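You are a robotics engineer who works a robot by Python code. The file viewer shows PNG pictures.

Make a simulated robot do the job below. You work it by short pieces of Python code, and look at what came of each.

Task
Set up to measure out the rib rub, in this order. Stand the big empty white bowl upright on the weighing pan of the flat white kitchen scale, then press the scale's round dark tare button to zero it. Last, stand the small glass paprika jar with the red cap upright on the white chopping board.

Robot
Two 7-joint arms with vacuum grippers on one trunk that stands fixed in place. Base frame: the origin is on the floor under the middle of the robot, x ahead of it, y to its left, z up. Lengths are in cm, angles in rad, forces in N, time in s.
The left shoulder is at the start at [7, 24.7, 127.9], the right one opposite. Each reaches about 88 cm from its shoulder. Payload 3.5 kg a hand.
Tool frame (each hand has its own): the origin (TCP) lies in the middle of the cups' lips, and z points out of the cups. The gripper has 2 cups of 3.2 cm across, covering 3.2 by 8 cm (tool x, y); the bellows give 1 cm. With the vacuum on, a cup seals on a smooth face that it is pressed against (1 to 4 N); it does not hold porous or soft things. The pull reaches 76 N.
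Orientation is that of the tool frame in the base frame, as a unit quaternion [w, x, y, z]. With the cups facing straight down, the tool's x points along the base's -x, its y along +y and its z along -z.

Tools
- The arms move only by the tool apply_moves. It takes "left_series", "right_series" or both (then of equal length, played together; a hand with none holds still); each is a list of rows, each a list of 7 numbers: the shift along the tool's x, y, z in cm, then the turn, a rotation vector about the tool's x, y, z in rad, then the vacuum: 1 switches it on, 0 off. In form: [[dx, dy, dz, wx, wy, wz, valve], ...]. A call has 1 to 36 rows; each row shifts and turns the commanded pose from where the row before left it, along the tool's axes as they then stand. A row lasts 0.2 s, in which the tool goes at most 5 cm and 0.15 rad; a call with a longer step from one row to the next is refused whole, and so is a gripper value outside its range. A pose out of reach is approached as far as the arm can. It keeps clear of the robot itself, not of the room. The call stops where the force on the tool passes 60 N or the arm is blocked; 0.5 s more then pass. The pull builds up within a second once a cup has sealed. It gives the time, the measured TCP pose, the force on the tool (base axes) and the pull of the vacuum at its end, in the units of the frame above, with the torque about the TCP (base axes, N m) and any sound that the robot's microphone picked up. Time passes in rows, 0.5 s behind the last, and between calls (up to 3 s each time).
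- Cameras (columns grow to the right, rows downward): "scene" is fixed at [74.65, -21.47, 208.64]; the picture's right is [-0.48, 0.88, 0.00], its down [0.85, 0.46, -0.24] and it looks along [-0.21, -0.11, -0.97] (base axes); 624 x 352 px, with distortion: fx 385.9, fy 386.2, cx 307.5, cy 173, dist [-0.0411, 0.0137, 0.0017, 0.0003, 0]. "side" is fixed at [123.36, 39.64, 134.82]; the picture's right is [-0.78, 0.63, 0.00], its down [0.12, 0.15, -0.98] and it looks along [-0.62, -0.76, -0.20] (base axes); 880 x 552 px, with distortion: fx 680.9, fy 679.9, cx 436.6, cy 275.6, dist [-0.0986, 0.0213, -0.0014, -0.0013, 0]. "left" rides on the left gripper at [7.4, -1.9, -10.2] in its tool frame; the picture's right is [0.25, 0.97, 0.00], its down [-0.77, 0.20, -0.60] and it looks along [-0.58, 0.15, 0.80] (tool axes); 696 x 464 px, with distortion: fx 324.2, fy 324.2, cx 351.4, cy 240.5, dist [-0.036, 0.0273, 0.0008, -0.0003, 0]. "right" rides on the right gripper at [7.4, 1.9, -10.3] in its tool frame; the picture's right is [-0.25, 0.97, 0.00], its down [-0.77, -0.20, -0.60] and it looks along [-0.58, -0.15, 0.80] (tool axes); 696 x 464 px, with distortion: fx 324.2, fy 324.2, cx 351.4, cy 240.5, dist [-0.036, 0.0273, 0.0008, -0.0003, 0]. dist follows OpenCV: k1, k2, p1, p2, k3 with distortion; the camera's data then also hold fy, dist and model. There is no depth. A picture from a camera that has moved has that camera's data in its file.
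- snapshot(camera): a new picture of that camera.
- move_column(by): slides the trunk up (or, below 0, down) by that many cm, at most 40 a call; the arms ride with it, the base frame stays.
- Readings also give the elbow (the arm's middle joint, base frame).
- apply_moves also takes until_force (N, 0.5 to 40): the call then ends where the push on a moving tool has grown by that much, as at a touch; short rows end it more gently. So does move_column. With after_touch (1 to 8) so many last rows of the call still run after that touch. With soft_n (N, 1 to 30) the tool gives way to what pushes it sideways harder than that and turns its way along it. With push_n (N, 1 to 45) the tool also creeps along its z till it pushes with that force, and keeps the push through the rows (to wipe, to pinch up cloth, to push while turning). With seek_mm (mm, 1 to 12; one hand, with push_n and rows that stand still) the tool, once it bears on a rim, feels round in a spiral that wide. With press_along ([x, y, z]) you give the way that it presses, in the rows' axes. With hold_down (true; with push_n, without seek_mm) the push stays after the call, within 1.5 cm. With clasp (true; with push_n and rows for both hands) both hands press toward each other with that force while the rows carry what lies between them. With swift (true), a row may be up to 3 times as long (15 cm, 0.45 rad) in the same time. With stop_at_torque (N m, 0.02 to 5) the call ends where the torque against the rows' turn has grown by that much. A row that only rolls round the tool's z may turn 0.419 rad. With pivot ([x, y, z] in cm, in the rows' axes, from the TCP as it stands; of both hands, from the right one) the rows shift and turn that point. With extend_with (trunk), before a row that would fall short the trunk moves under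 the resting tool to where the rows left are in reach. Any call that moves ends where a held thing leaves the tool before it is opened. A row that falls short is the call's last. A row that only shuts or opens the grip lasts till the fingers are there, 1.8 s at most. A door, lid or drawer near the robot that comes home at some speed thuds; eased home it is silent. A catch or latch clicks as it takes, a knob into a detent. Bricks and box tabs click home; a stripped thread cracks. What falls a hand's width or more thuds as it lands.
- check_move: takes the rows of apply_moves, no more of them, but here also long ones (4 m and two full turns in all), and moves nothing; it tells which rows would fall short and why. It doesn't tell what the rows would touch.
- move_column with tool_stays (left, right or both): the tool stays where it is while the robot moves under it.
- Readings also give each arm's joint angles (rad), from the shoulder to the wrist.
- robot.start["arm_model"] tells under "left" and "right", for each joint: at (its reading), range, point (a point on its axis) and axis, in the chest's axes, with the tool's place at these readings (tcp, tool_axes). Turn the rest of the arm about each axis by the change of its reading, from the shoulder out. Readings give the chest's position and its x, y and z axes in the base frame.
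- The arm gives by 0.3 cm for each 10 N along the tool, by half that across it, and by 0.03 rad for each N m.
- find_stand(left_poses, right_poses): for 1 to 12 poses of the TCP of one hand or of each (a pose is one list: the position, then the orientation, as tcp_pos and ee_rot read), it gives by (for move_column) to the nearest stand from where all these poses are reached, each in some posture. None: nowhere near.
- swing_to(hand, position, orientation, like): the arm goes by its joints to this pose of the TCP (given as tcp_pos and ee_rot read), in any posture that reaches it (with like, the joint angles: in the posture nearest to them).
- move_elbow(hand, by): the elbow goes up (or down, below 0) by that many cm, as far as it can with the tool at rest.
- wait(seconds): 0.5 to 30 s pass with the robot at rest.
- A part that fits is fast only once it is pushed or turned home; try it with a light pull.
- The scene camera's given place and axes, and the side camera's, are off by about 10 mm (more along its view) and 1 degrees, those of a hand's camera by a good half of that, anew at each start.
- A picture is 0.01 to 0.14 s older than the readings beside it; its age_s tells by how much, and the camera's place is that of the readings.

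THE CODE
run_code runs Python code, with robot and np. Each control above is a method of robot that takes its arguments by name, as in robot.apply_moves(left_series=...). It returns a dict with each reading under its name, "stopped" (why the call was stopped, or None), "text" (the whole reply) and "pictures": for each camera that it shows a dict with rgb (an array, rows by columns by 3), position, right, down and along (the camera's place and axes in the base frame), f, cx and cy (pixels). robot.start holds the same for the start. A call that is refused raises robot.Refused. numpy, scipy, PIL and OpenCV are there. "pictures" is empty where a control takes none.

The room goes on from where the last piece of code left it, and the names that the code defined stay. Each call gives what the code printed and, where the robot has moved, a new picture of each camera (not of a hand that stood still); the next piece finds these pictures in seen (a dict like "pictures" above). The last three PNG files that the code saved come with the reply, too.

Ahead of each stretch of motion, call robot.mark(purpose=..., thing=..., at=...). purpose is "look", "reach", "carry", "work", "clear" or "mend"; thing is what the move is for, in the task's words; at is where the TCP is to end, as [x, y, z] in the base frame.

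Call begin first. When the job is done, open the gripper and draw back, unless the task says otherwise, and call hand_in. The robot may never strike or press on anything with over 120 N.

Request:
begin()

```text
The code runs in /workdir/runs/start0.
time_s: 0.0
left_tcp_pos: [49.02, -2.73, 125.9]
left_ee_rot: [0.0, 0.0, 1.0, -0.001]
left_force: [-0.6, -0.4, 0.0]
left_ft_torque: [0.04, 0.0, 0.03]
left_pull: 0.0
left_joint angles: [2.541, -0.099, 0.918, 1.522, 0.826, -0.997, 0.113]
left_elbow: [28.52, 18.75, 156.01]
right_tcp_pos: [44.78, -43.8, 125.87]
right_ee_rot: [0.0, 0.0, 1.0, 0.0]
right_force: [-0.9, 0.2, -0.2]
right_ft_torque: [-0.01, -0.01, -0.01]
right_pull: 0.1
right_joint angles: [2.738, -0.059, -0.757, 1.869, -0.548, -0.935, -0.246]
right_elbow: [23.19, -24.78, 159.9]
trunk travel left (down, up): [-77.5, 6.5]
chest position: [-0.06, 0.04, 127.98]
chest axes: [[1.0, 0.0004, -0.0001], [-0.0004, 1.0, 0.0002], [0.0001, -0.0002, 1.0]]
at 0 s; pictures: scene, right, left, side
```

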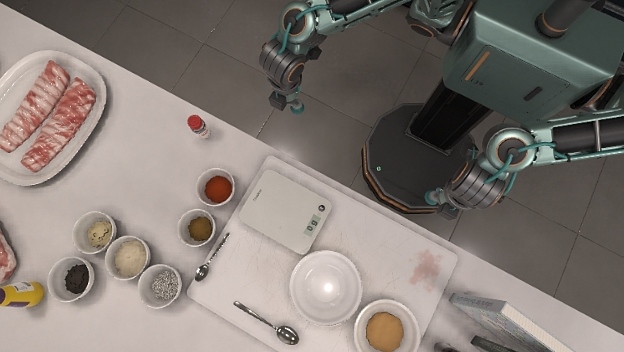

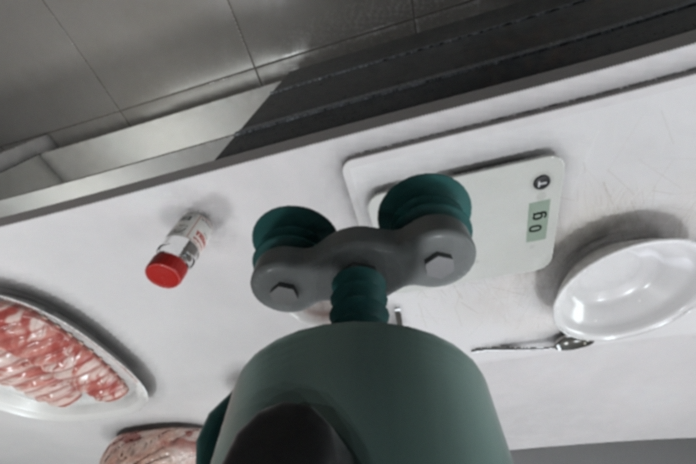

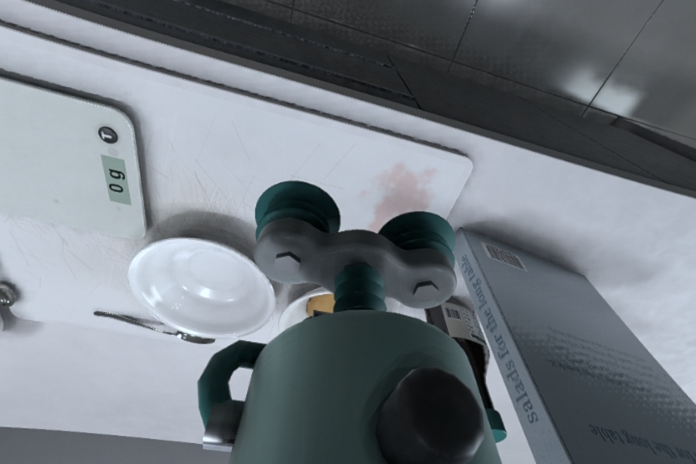

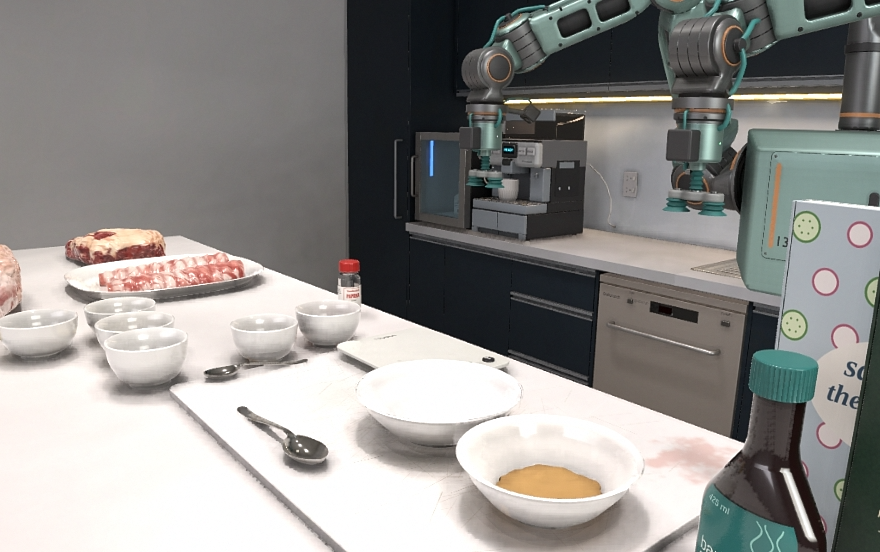

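```python
import numpy as np, cv2
from PIL import Image
S=robot.start
print(S.keys())
for k,p in S['pictures'].items():
    print(k,{a:(b if a!='rgb' else b.shape) for a,b in p.items()})
print(S['arm_model'])
def crop(p,box,sc,name):
    im=Image.fromarray(p['rgb']).crop(box); im=im.resize((im.width*sc,im.height*sc),Image.LANCZOS); im.save(name)
P0=S['pictures']
crop(P0['scene'],(160,90,470,352),4,'a.png')
crop(P0['side'],(280,230,680,552),3,'b.png')
crop(P0['left'],(0,60,348,360),4,'c.png')
```

```text
dict_keys(['stopped', 'text', 'time_s', 'left_tcp_pos', 'left_ee_rot', 'left_force', 'left_ft_torque', 'left_pull', 'left_joint angles', 'left_elbow', 'right_tcp_pos', 'right_ee_rot', 'right_force', 'right_ft_torque', 'right_pull', 'right_joint angles', 'right_elbow', 'trunk travel left (down, up)', 'chest position', 'chest axes', 'pictures', 'arm_model'])
scene {'position': array([ 74.65, -21.47, 208.64]), 'right': array([-0.4769,  0.879 ,  0.    ]), 'down': array([ 0.8532,  0.463 , -0.2401]), 'along': array([-0.211 , -0.1145, -0.9707]), 'f': 385.9, 'cx': 307.5, 'cy': 173.0, 'fy': 386.2, 'dist': array([-0.0411,  0.0137,  0.0017,  0.0003,  0.    ]), 'model': 'radial', 'age_s': 0.043, 'rgb': (352, 624, 3)}
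right {'position': array([ 37.32, -41.88, 136.01]), 'right': array([ 2.525e-01,  9.676e-01, -9.000e-04]), 'down': array([ 0.7717, -0.2009,  0.6034]), 'along': array([ 0.5837, -0.1531, -0.7975]), 'f': 324.2, 'cx': 351.4, 'cy': 240.5, 'fy': 324.2, 'dist': array([-0.036 ,  0.0273,  0.0008, -0.0003,  0.    ]), 'model': 'radial', 'age_s': 0.049, 'rgb': (464, 696, 3)}
left {'position': array([ 41.52,  -4.57, 136.19]), 'right': array([-2.535e-01,  9.674e-01, -6.000e-04]), 'down': array([0.7712, 0.2024, 0.6036]), 'along': array([ 0.584 ,  0.1525, -0.7973]), 'f': 324.2, 'cx': 351.4, 'cy': 240.5, 'fy': 324.2, 'dist': array([-0.036 ,  0.0273,  0.0008, -0.0003,  0.    ]), 'model': 'radial', 'age_s': 0.032, 'rgb': (464, 696, 3)}
side {'position': array([123.36,  39.64, 134.82]), 'right': array([-0.7759,  0.6309,  0.    ]), 'down': array([ 0.1249,  0.1536, -0.9802]), 'along': array([-0.6184, -0.7605, -0.198 ]), 'f': 680.9, 'cx': 436.6, 'cy': 275.6, 'fy': 679.9, 'dist': array([-0.0986,  0.0213, -0.0014, -0.0013,  0.    ]), 'model': 'radial', 'age_s': 0.095, 'rgb': (552, 880, 3)}
{'left': {'at': [2.54102, -0.10018, 0.91857, 1.52228, 0.82537, -0.99693, 0.11414], 'range': [[-1.15192, 2.96706], [-0.40143, 2.56563], [-2.56563, 2.56563], [0.03491, 2.51327], [-1.46608, 1.46608], [-2.00713, 2.00713], [-3.00197, 3.00197]], 'point': [[6.98, 17.44, 0.01], [6.98, 24.69, 0.0], [13.01, 23.62, 8.8], [28.48, 18.66, 28.06], [42.52, -1.88, 21.25], [49.0, -2.62, 17.03], [49.0, -2.62, 11.53]], 'axis': [[0.0, -1.0, 0.0002], [-0.8251, 0.0001, 0.5649], [-0.5621, 0.0999, -0.821], [0.69, 0.6039, -0.3989], [0.5393, -0.0614, 0.8399], [-0.1134, -0.9935, 0.0002], [-0.0002, 0.0002, 1.0]], 'slides': [False, False, False, False, False, False, False], 'tcp': [49.0, -2.62, -1.97], 'tool_axes': [[-1.0, -0.0004, -0.0002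], [-0.0004, 1.0, -0.0002], [0.0002, -0.0002, -1.0]]}, 'right': {'at': [2.7386, -0.05934, -0.75695, 1.86855, -0.54838, -0.93567, -0.24574], 'range': [[-1.15192, 2.96706], [-0.40143, 2.56563], [-2.56563, 2.56563], [0.03491, 2.51327], [-1.46608, 1.46608], [-2.00713, 2.00713], [-3.00197, 3.00197]], 'point': [[6.98, -17.4, 0.01], [6.98, -24.65, 0.01], [11.18, -24.01, 9.85], [23.09, -24.66, 32.05], [38.7, -42.33, 21.6], [44.77, -43.86, 16.99], [44.77, -43.86, 11.49]], 'axis': [[0.0, -1.0, 0.0002], [0.9199, -0.0001, -0.3921], [0.3914, 0.0595, 0.9183], [0.6148, 0.7256, -0.309], [-0.5751, 0.1443, -0.8053], [-0.2433, -0.9699, -0.0001], [0.0005, -0.0001, -1.0]], 'slides': [False, False, False, False, False, False, False], 'tcp': [44.78, -43.86, -2.01], 'tool_axes': [[-1.0, 0.0, -0.0005], [0.0, 1.0, -0.0001], [0.0005, -0.0001, -1.0]]}}
at 0 s; pictures: a.png, b.png, c.png
```

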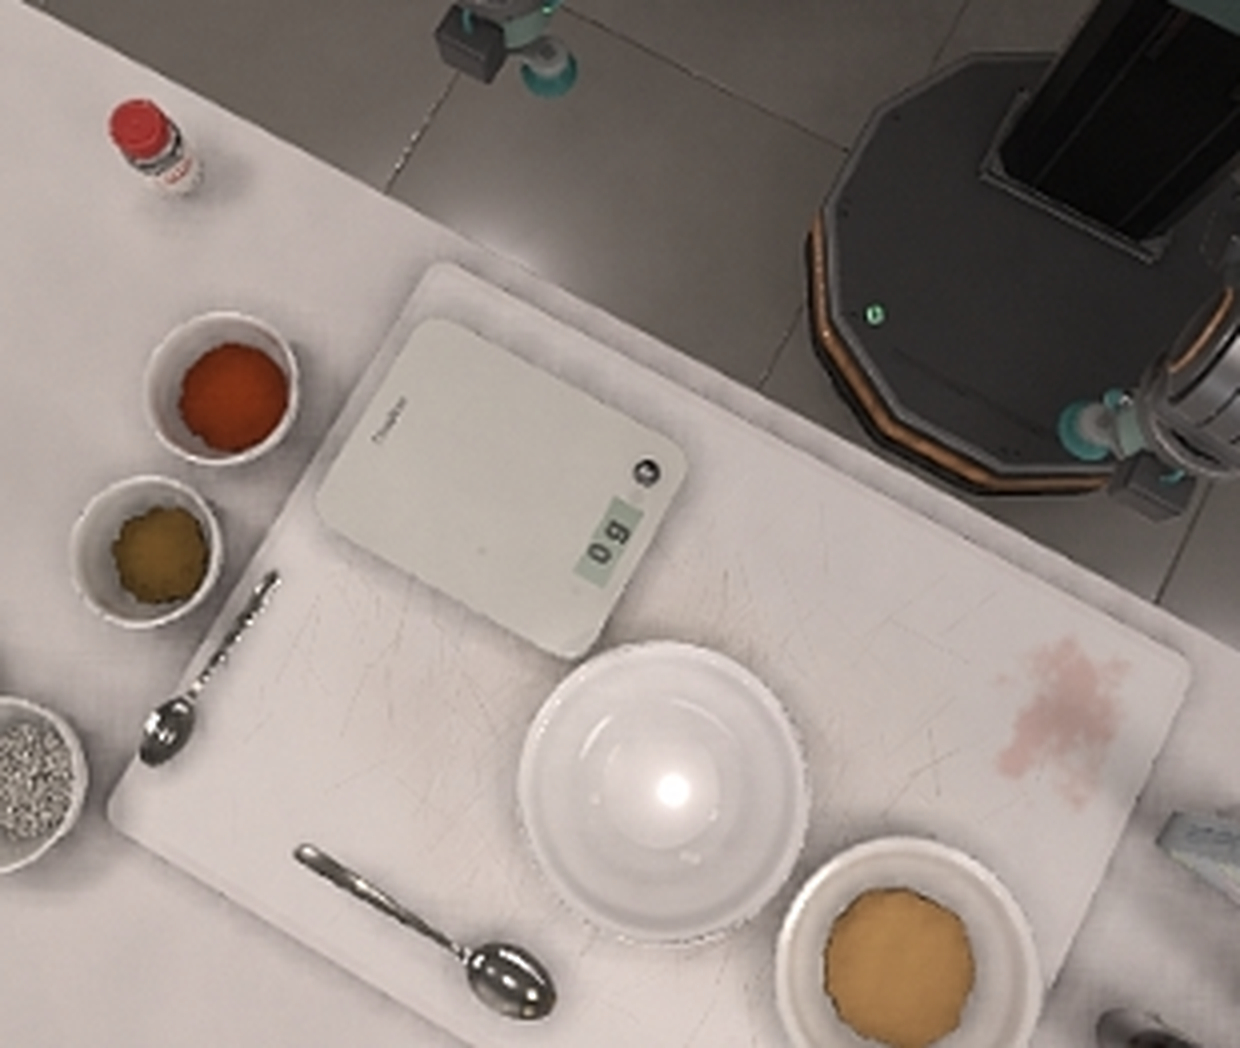

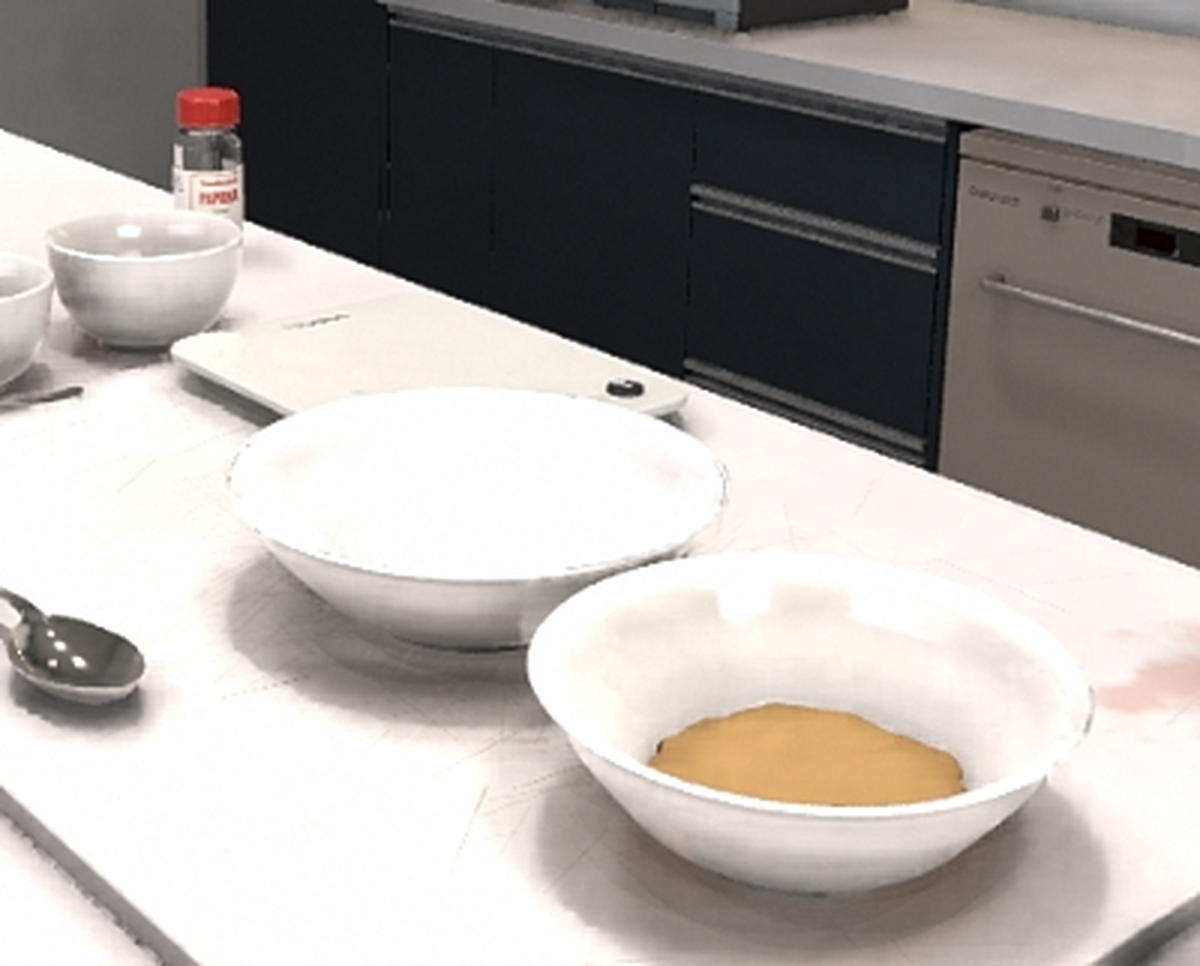

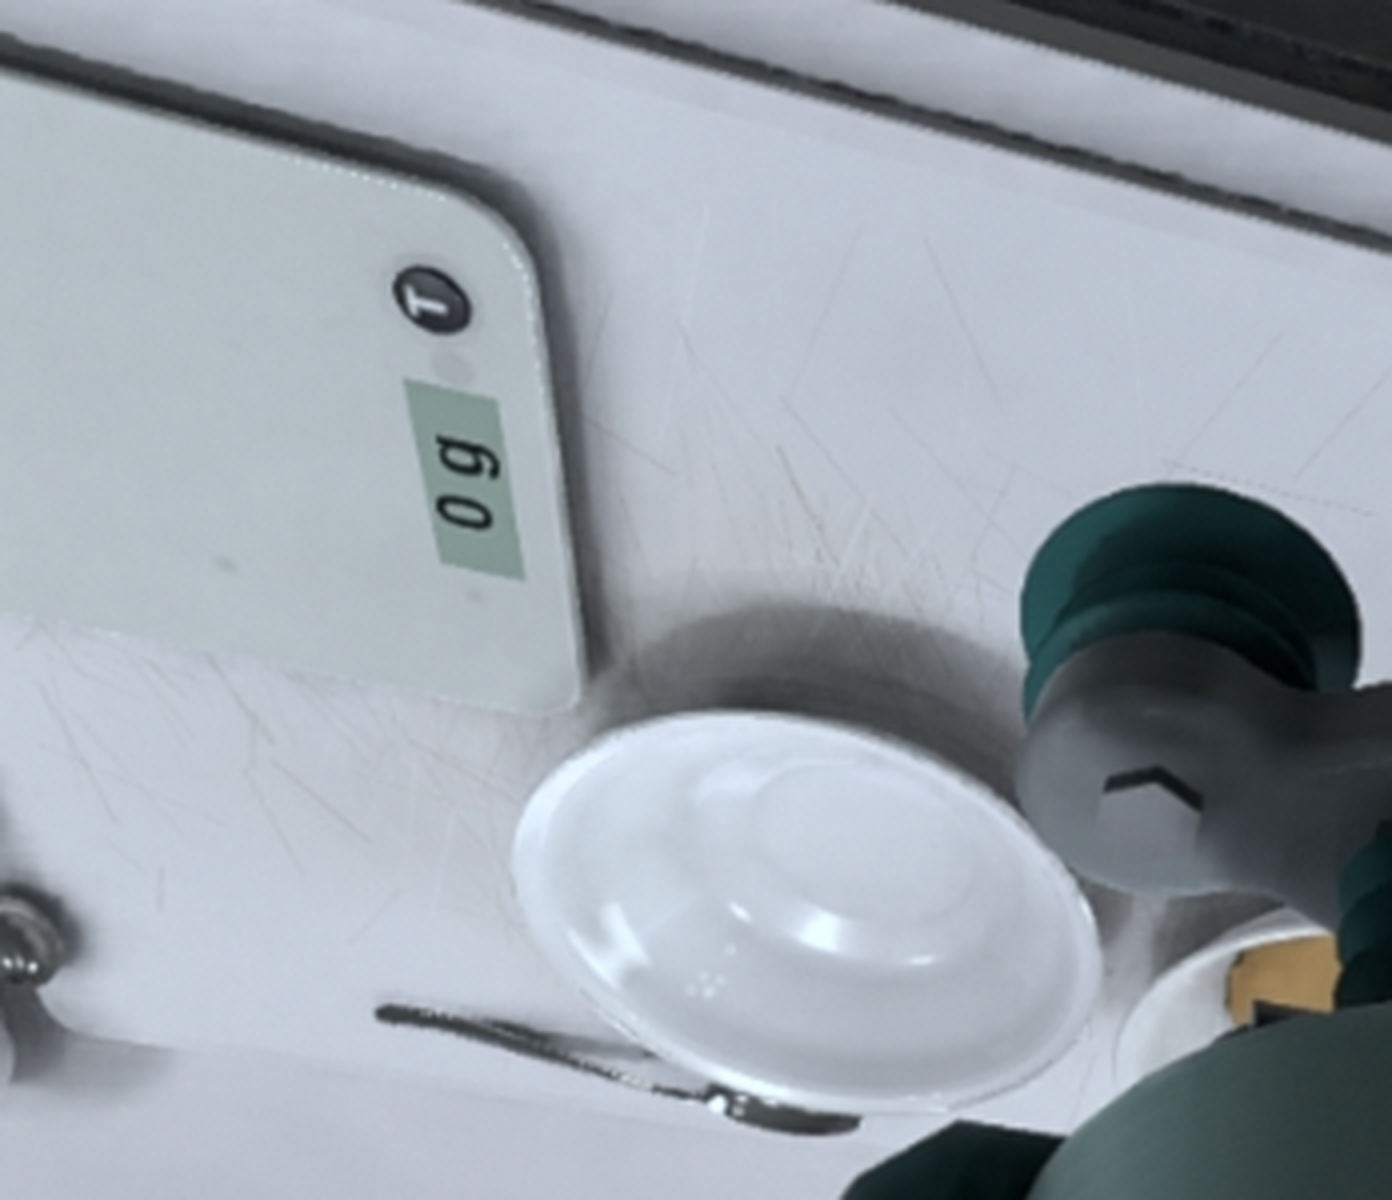

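```python
def gridcrop(p,box,sc,name,step=10,gain=None):
    a=p['rgb'][box[1]:box[3],box[0]:box[2]].astype(float)
    if gain is not None: a=np.clip((a-gain[0])/(gain[1]-gain[0])*255,0,255)
    im=cv2.resize(a.astype(np.uint8),None,fx=sc,fy=sc,interpolation=cv2.INTER_CUBIC).copy()
    for u in range((box[0]//step+1)*step,box[2],step):
        x=int((u-box[0]+.5)*sc); cv2.line(im,(x,0),(x,8),(255,0,0),1)
        if (u//step)%2==0: cv2.putText(im,str(u),(x-12,20),0,.4,(255,0,0),1)
    for v in range((box[1]//step+1)*step,box[3],step):
        y=int((v-box[1]+.5)*sc); cv2.line(im,(0,y),(8,y),(255,0,0),1)
        if (v//step)%2==0: cv2.putText(im,str(v),(10,y+4),0,.4,(255,0,0),1)
    Image.fromarray(im).save(name)
gridcrop(P0['right'],(440,120,696,370),5,'a.png')
gridcrop(P0['right'],(120,140,400,340),5,'b.png')
gridcrop(P0['left'],(330,100,630,400),4,'c.png')
```

```text
at 0 s; pictures: a.png, b.png, c.png
```

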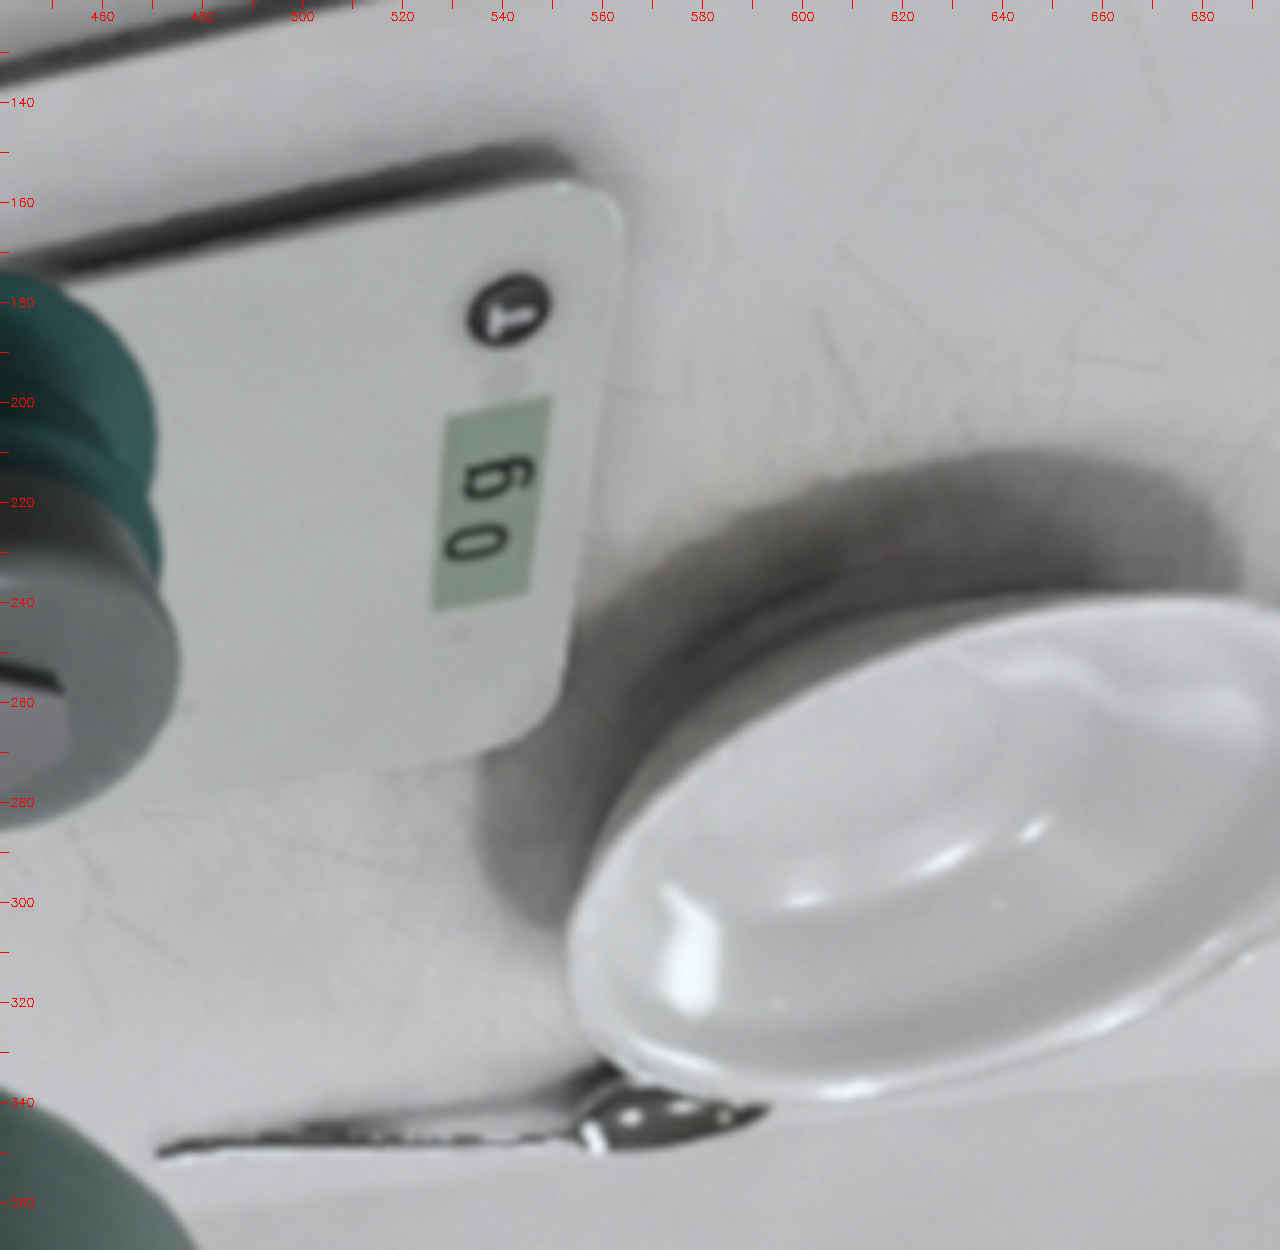

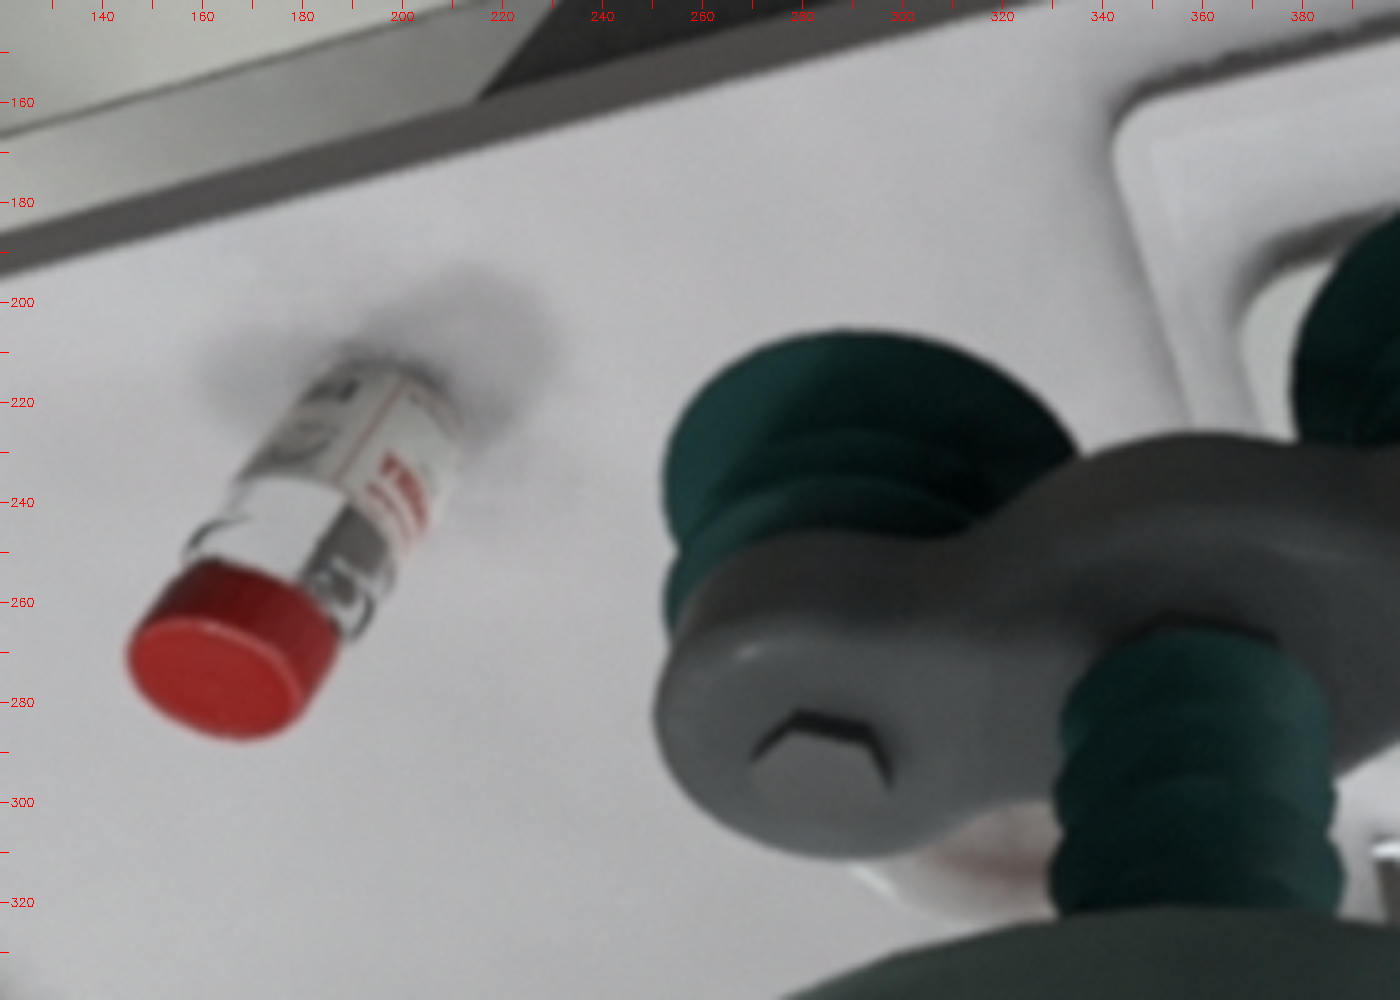

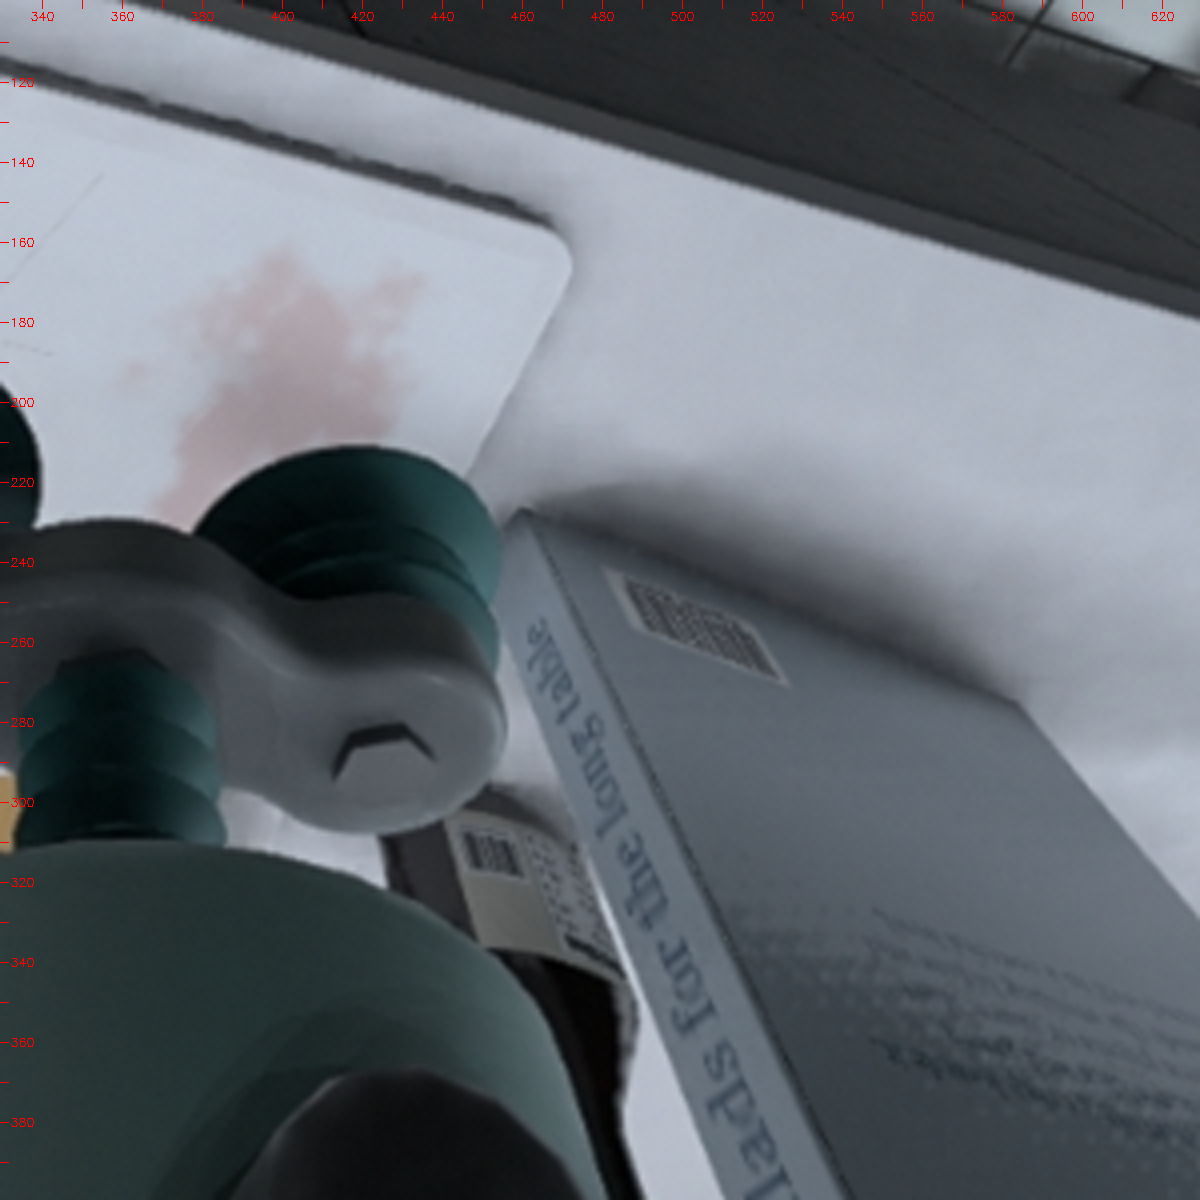

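```python
from scipy.spatial.transform import Rotation as Rot
from scipy.optimize import least_squares
def camR(p): return np.array([p['right'],p['down'],p['along']]).T
def proj(p,X):
    X=np.atleast_2d(X).astype(float); c=(X-p['position'])@camR(p)
    x=c[:,0]/c[:,2]; y=c[:,1]/c[:,2]; k1,k2,p1,p2,k3=p['dist']; r2=x*x+y*y
    d=1+k1*r2+k2*r2*r2+k3*r2**3
    xd=x*d+2*p1*x*y+p2*(r2+2*x*x); yd=y*d+p1*(r2+2*y*y)+2*p2*x*y
    return np.c_[p['f']*xd+p['cx'],p['fy']*yd+p['cy']]
def ray(p,uv):
    K=np.array([[p['f'],0,p['cx']],[0,p['fy'],p['cy']],[0,0,1]])
    n=cv2.undistortPointsIter(np.array(uv,float).reshape(1,1,2),K,np.array(p['dist']),None,None,(3,50,1e-9))[0,0]
    d=camR(p)@np.array([n[0],n[1],1]); return d/np.linalg.norm(d)
def onz(p,uv,z):
    d=ray(p,uv); return p['position']+d*(z-p['position'][2])/d[2]
def tri(obs):
    A=np.zeros((3,3));b=np.zeros(3)
    for p,uv in obs:
        d=ray(p,uv);M=np.eye(3)-np.outer(d,d);A+=M;b+=M@p['position']
    X=np.linalg.solve(A,b); return X,[np.round(proj(p,X)[0]-uv,1) for p,uv in obs]
obs={
'btn':{'scene':(321.25,207.5),'left':(106.5,135),'right':(541.7,182.5),'side':(487.8,357.8)},
'A':{'scene':(313,213),'left':(100.5,154),'right':(528.7,202.7)},
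'B':{'scene':(320.25,217),'left':(123.75,159.25),'right':(550.1,198.5)},
'C':{'scene':(310.25,236.75),'left':(130.75,204.75),'right':(545.3,238.1)},
'D':{'scene':(303,232.75),'left':(109.5,200.25),'right':(525.7,241.9)},
'spoon':{'scene':(233.5,302),'left':(93.5,313),'right':(470.9,350.5),'side':(237.5,408)},
'dot':{'scene':(279.75,227),'left':(56,200.5),'right':(476.3,260.9)},
'cap':{'scene':(194,121),'right':(162.3,275.3),'side':(348.8,260.5)},
}
np.set_printoptions(precision=2,suppress=True,linewidth=160)
for k,o in obs.items(): print(k,*tri([(P0[c],uv) for c,uv in o.items()]))
def Rq(q): return Rot.from_quat([q[1],q[2],q[3],q[0]]).as_matrix()
th=np.linspace(0,2*np.pi,60)
def circ(c,r,R=np.eye(3)): return np.array(c)+np.c_[r*np.cos(th),r*np.sin(th),0*th]@R.T
def overlay(p,curves,box,sc,name,gain=None):
    gridcrop(p,box,sc,name,gain=gain); im=np.array(Image.open(name))
    for cu in curves:
        for u,v in proj(p,cu): cv2.circle(im,(int((u-box[0]+.5)*sc),int((v-box[1]+.5)*sc)),1,(255,200,0),-1)
    Image.fromarray(im).save(name)
def cups(r,h):
    R=Rq(r[h+'_ee_rot']);t=np.array(r[h+'_tcp_pos']); return [circ(t+R@np.array([0,s*2.4,0]),1.6,R) for s in(-1,1)]
overlay(P0['left'],cups(S,'left'),(230,150,490,330),5,'a.png')
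overlay(P0['right'],cups(S,'right'),(230,150,490,330),5,'b.png')
overlay(P0['side'],cups(S,'right')+cups(S,'left'),(440,80,760,240),4,'c.png')
```

```text
btn [ 58.82 -26.16 103.98] [array([-1.2,  0.1]), array([-4.1,  2.4]), array([-4.4,  5.1]), array([9.3, 2.9])]
A [ 60.94 -26.97 103.65] [array([0.7, 0.2]), array([-0.5, -0.3]), array([-1.5,  0.9])]
B [ 60.94 -24.67 103.7 ] [array([0.9, 0.1]), array([-0.7, -0.2]), array([-2.,  1.])]
C [ 66.85 -24.64 103.68] [array([ 0.7, -0.3]), array([0.7, 0.5]), array([-1.8,  1. ])]
D [ 66.85 -26.94 103.65] [array([ 0.5, -0.4]), array([1. , 0.6]), array([-1.3,  0.8])]
spoon [ 92.22 -34.73 101.96] [array([-1.9,  1.8]), array([0.3, 3.3]), array([-4.2,  3. ]), array([12.9,  5.5])]
dot [ 68.56 -33.13 103.54] [array([0.7, 0. ]), array([0.2, 0.5]), array([-1.4,  0.4])]
cap [ 55.76 -67.54 111.48] [array([-3.2, -0.3]), array([0.1, 8.3]), array([7.1, 4.3])]
at 0 s; pictures: a.png, b.png, c.png
```

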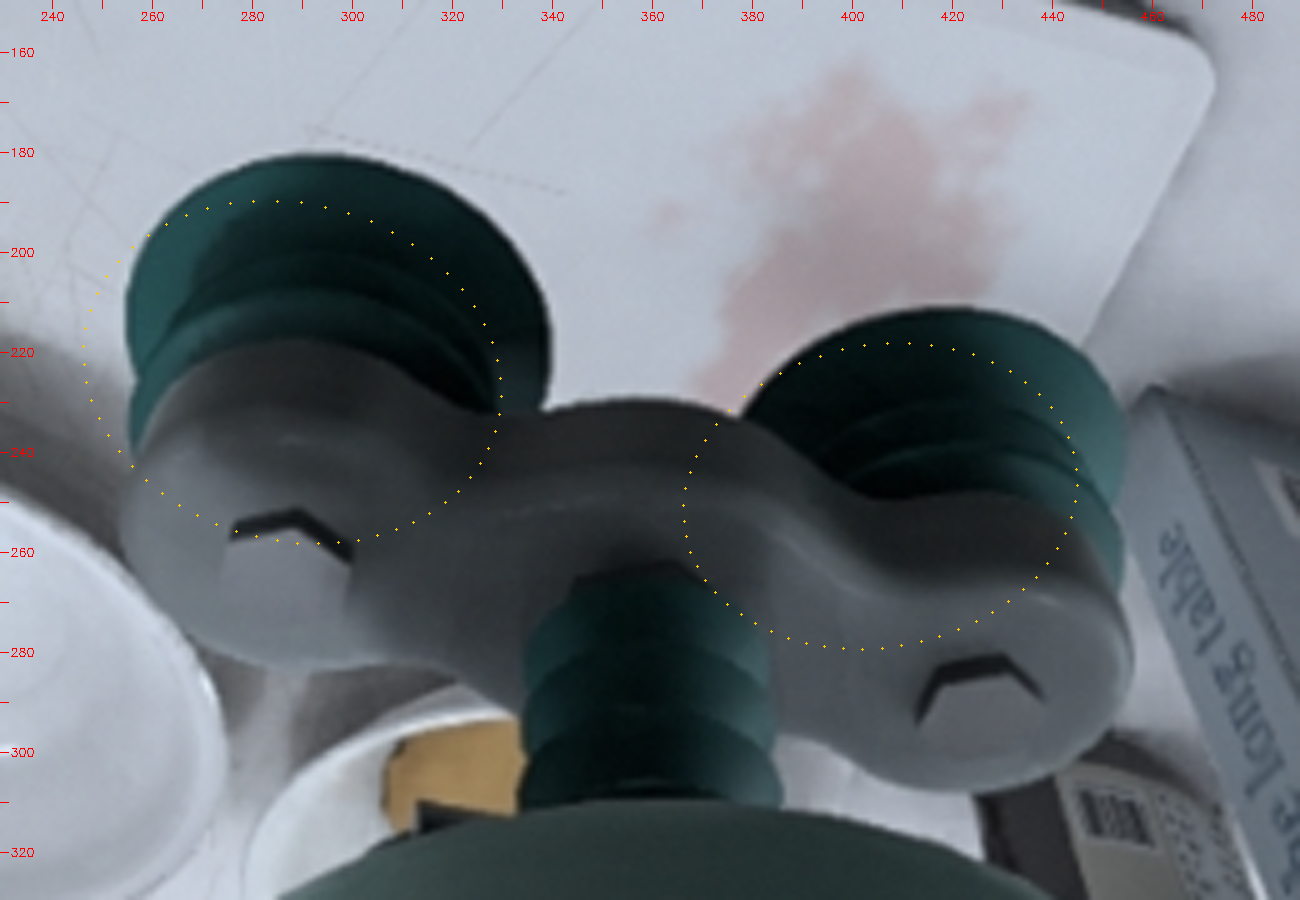

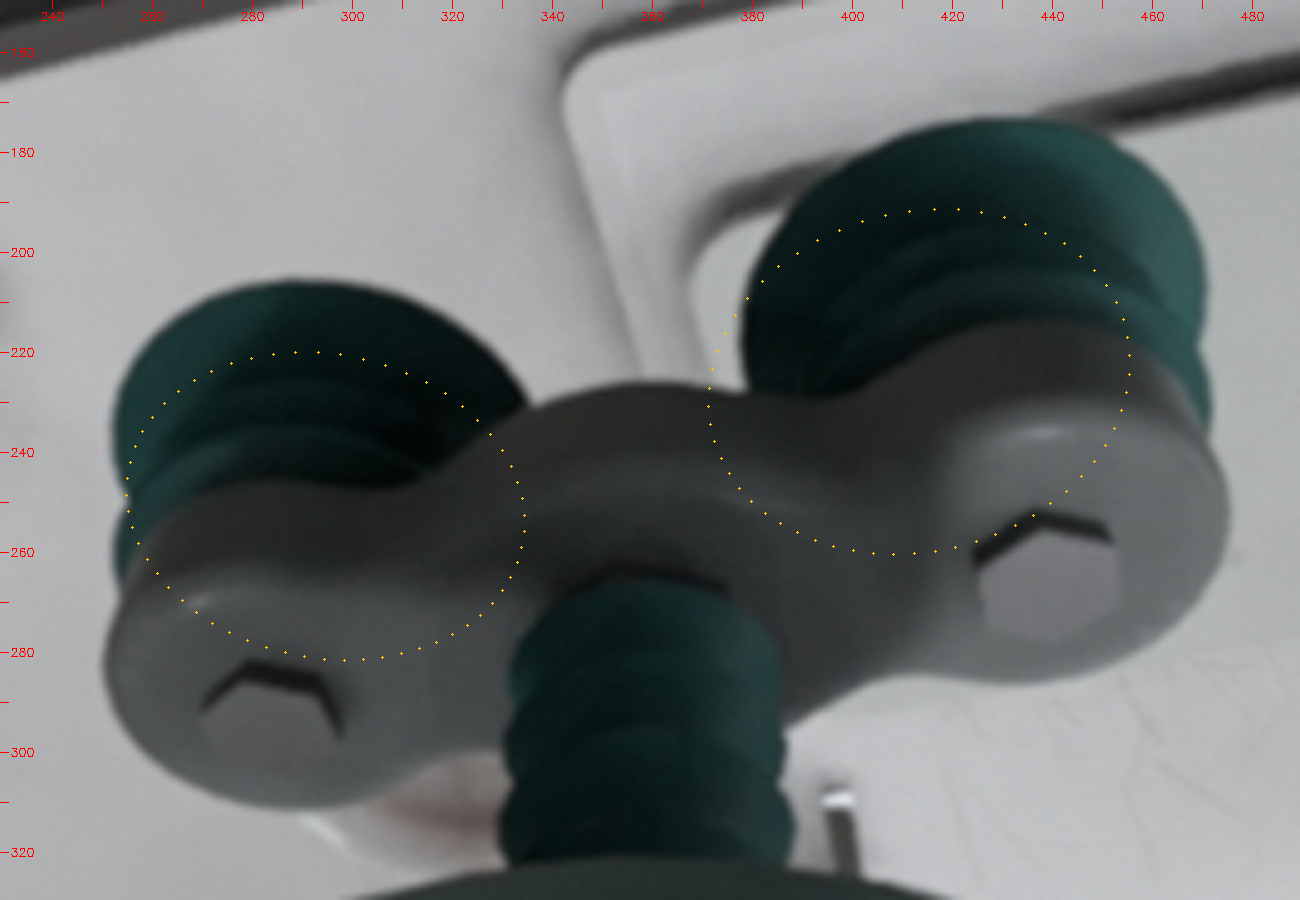

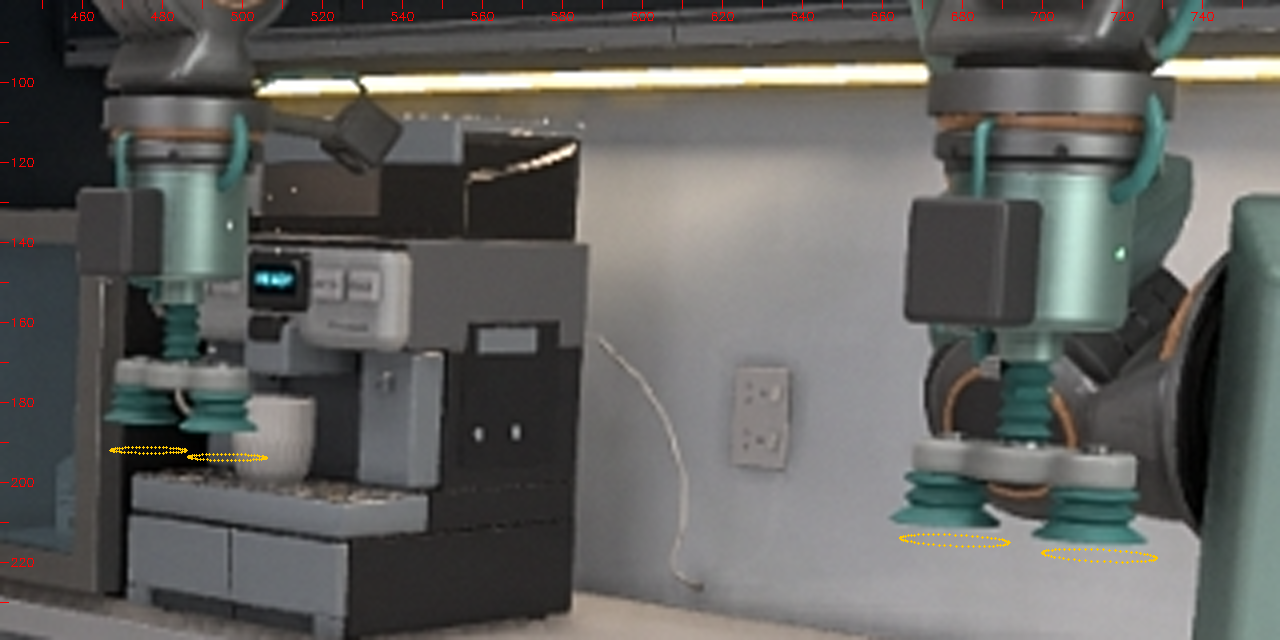

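```python
from scipy.ndimage import map_coordinates, gaussian_filter
def refine(p,pts,cen,w=3,sign=0,ch=None):
    g=p['rgb'].astype(float); g=g.mean(2) if ch is None else g@np.array(ch); out=[]
    for q in pts:
        q=np.array(q,float); n=q-cen; n/=np.linalg.norm(n); t=np.array([-n[1],n[0]])
        s=np.arange(-w,w+.01,.1)
        prof=np.mean([map_coordinates(g,[(q[1]+k*t[1]+s*n[1]),(q[0]+k*t[0]+s*n[0])],order=3) for k in(-1,0,1)],0)
        d=np.gradient(gaussian_filter(prof,4)); d=np.abs(d) if sign==0 else d*sign
        out.append(q+n*s[np.argmax(d)])
    return np.array(out)
def fc(pts,x0,y0,s): return np.array(pts,float)/s+np.array([x0,y0])-.5
cupobs={}
cupobs['left',-1]=refine(P0['left'],fc([(126,310),(135,262),(165,222),(210,185),(265,162),(320,153),(380,162),(440,187),(495,232),(535,290),(552,350),(549,390)],230,150,5),np.array([297,217]),sign=1)
cupobs['left',1]=refine(P0['left'],fc([(755,405),(790,368),(840,332),(890,314),(950,306),(1010,316),(1060,342),(1100,385),(1122,430)],230,150,5),np.array([416,245]),sign=1)
cupobs['right',-1]=refine(P0['right'],fc([(113,440),(120,390),(150,340),(200,302),(250,284),(305,278),(370,286),(430,308),(480,345),(515,385)],230,150,5),np.array([293,240]),sign=1)
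cupobs['right',1]=refine(P0['right'],fc([(742,350),(748,290),(780,228),(840,172),(910,135),(985,119),(1140,160),(1185,210),(1207,270)],230,150,5),np.array([425,212]),sign=1)
print(cupobs)
gridcrop(P0['scene'],(270,230,390,340),10,'a.png',gain=(120,240))
gridcrop(P0['scene'],(225,155,345,265),10,'b.png',gain=(120,220))
gridcrop(P0['side'],(330,325,540,455),6,'c.png',gain=(170,255))
```

```text
{('left', -1): array([[254.6 , 211.49],
       [256.59, 201.93],
       [261.84, 193.45],
       [270.99, 185.89],
       [282.31, 181.44],
       [293.53, 180.4 ],
       [305.52, 181.8 ],
       [317.78, 186.49],
       [329.33, 195.34],
       [337.47, 207.27],
       [339.8 , 219.49],
       [339.2 , 227.48]]), ('left', 1): array([[379.2 , 229.97],
       [386.47, 222.31],
       [397.23, 215.48],
       [407.45, 212.11],
       [419.49, 210.8 ],
       [431.54, 212.61],
       [441.98, 217.39],
       [450.73, 225.82],
       [454.87, 235.26]]), ('right', -1): array([[252.1 , 237.5 ],
       [253.4 , 227.47],
       [259.58, 217.56],
       [269.62, 210.06],
       [279.61, 206.58],
       [290.54, 205.7 ],
       [303.41, 206.99],
       [315.44, 211.18],
       [326.  , 218.17],
       [333.35, 226.21]]), ('right', 1): array([[377.6 , 219.55],
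       [378.8 , 207.47],
       [385.13, 194.94],
       [397.08, 183.47],
       [411.32, 176.03],
       [426.51, 173.  ],
       [457.57, 181.43],
       [466.59, 191.46],
       [470.61, 203.55]])}
at 0 s; pictures: a.png, b.png, c.png
```

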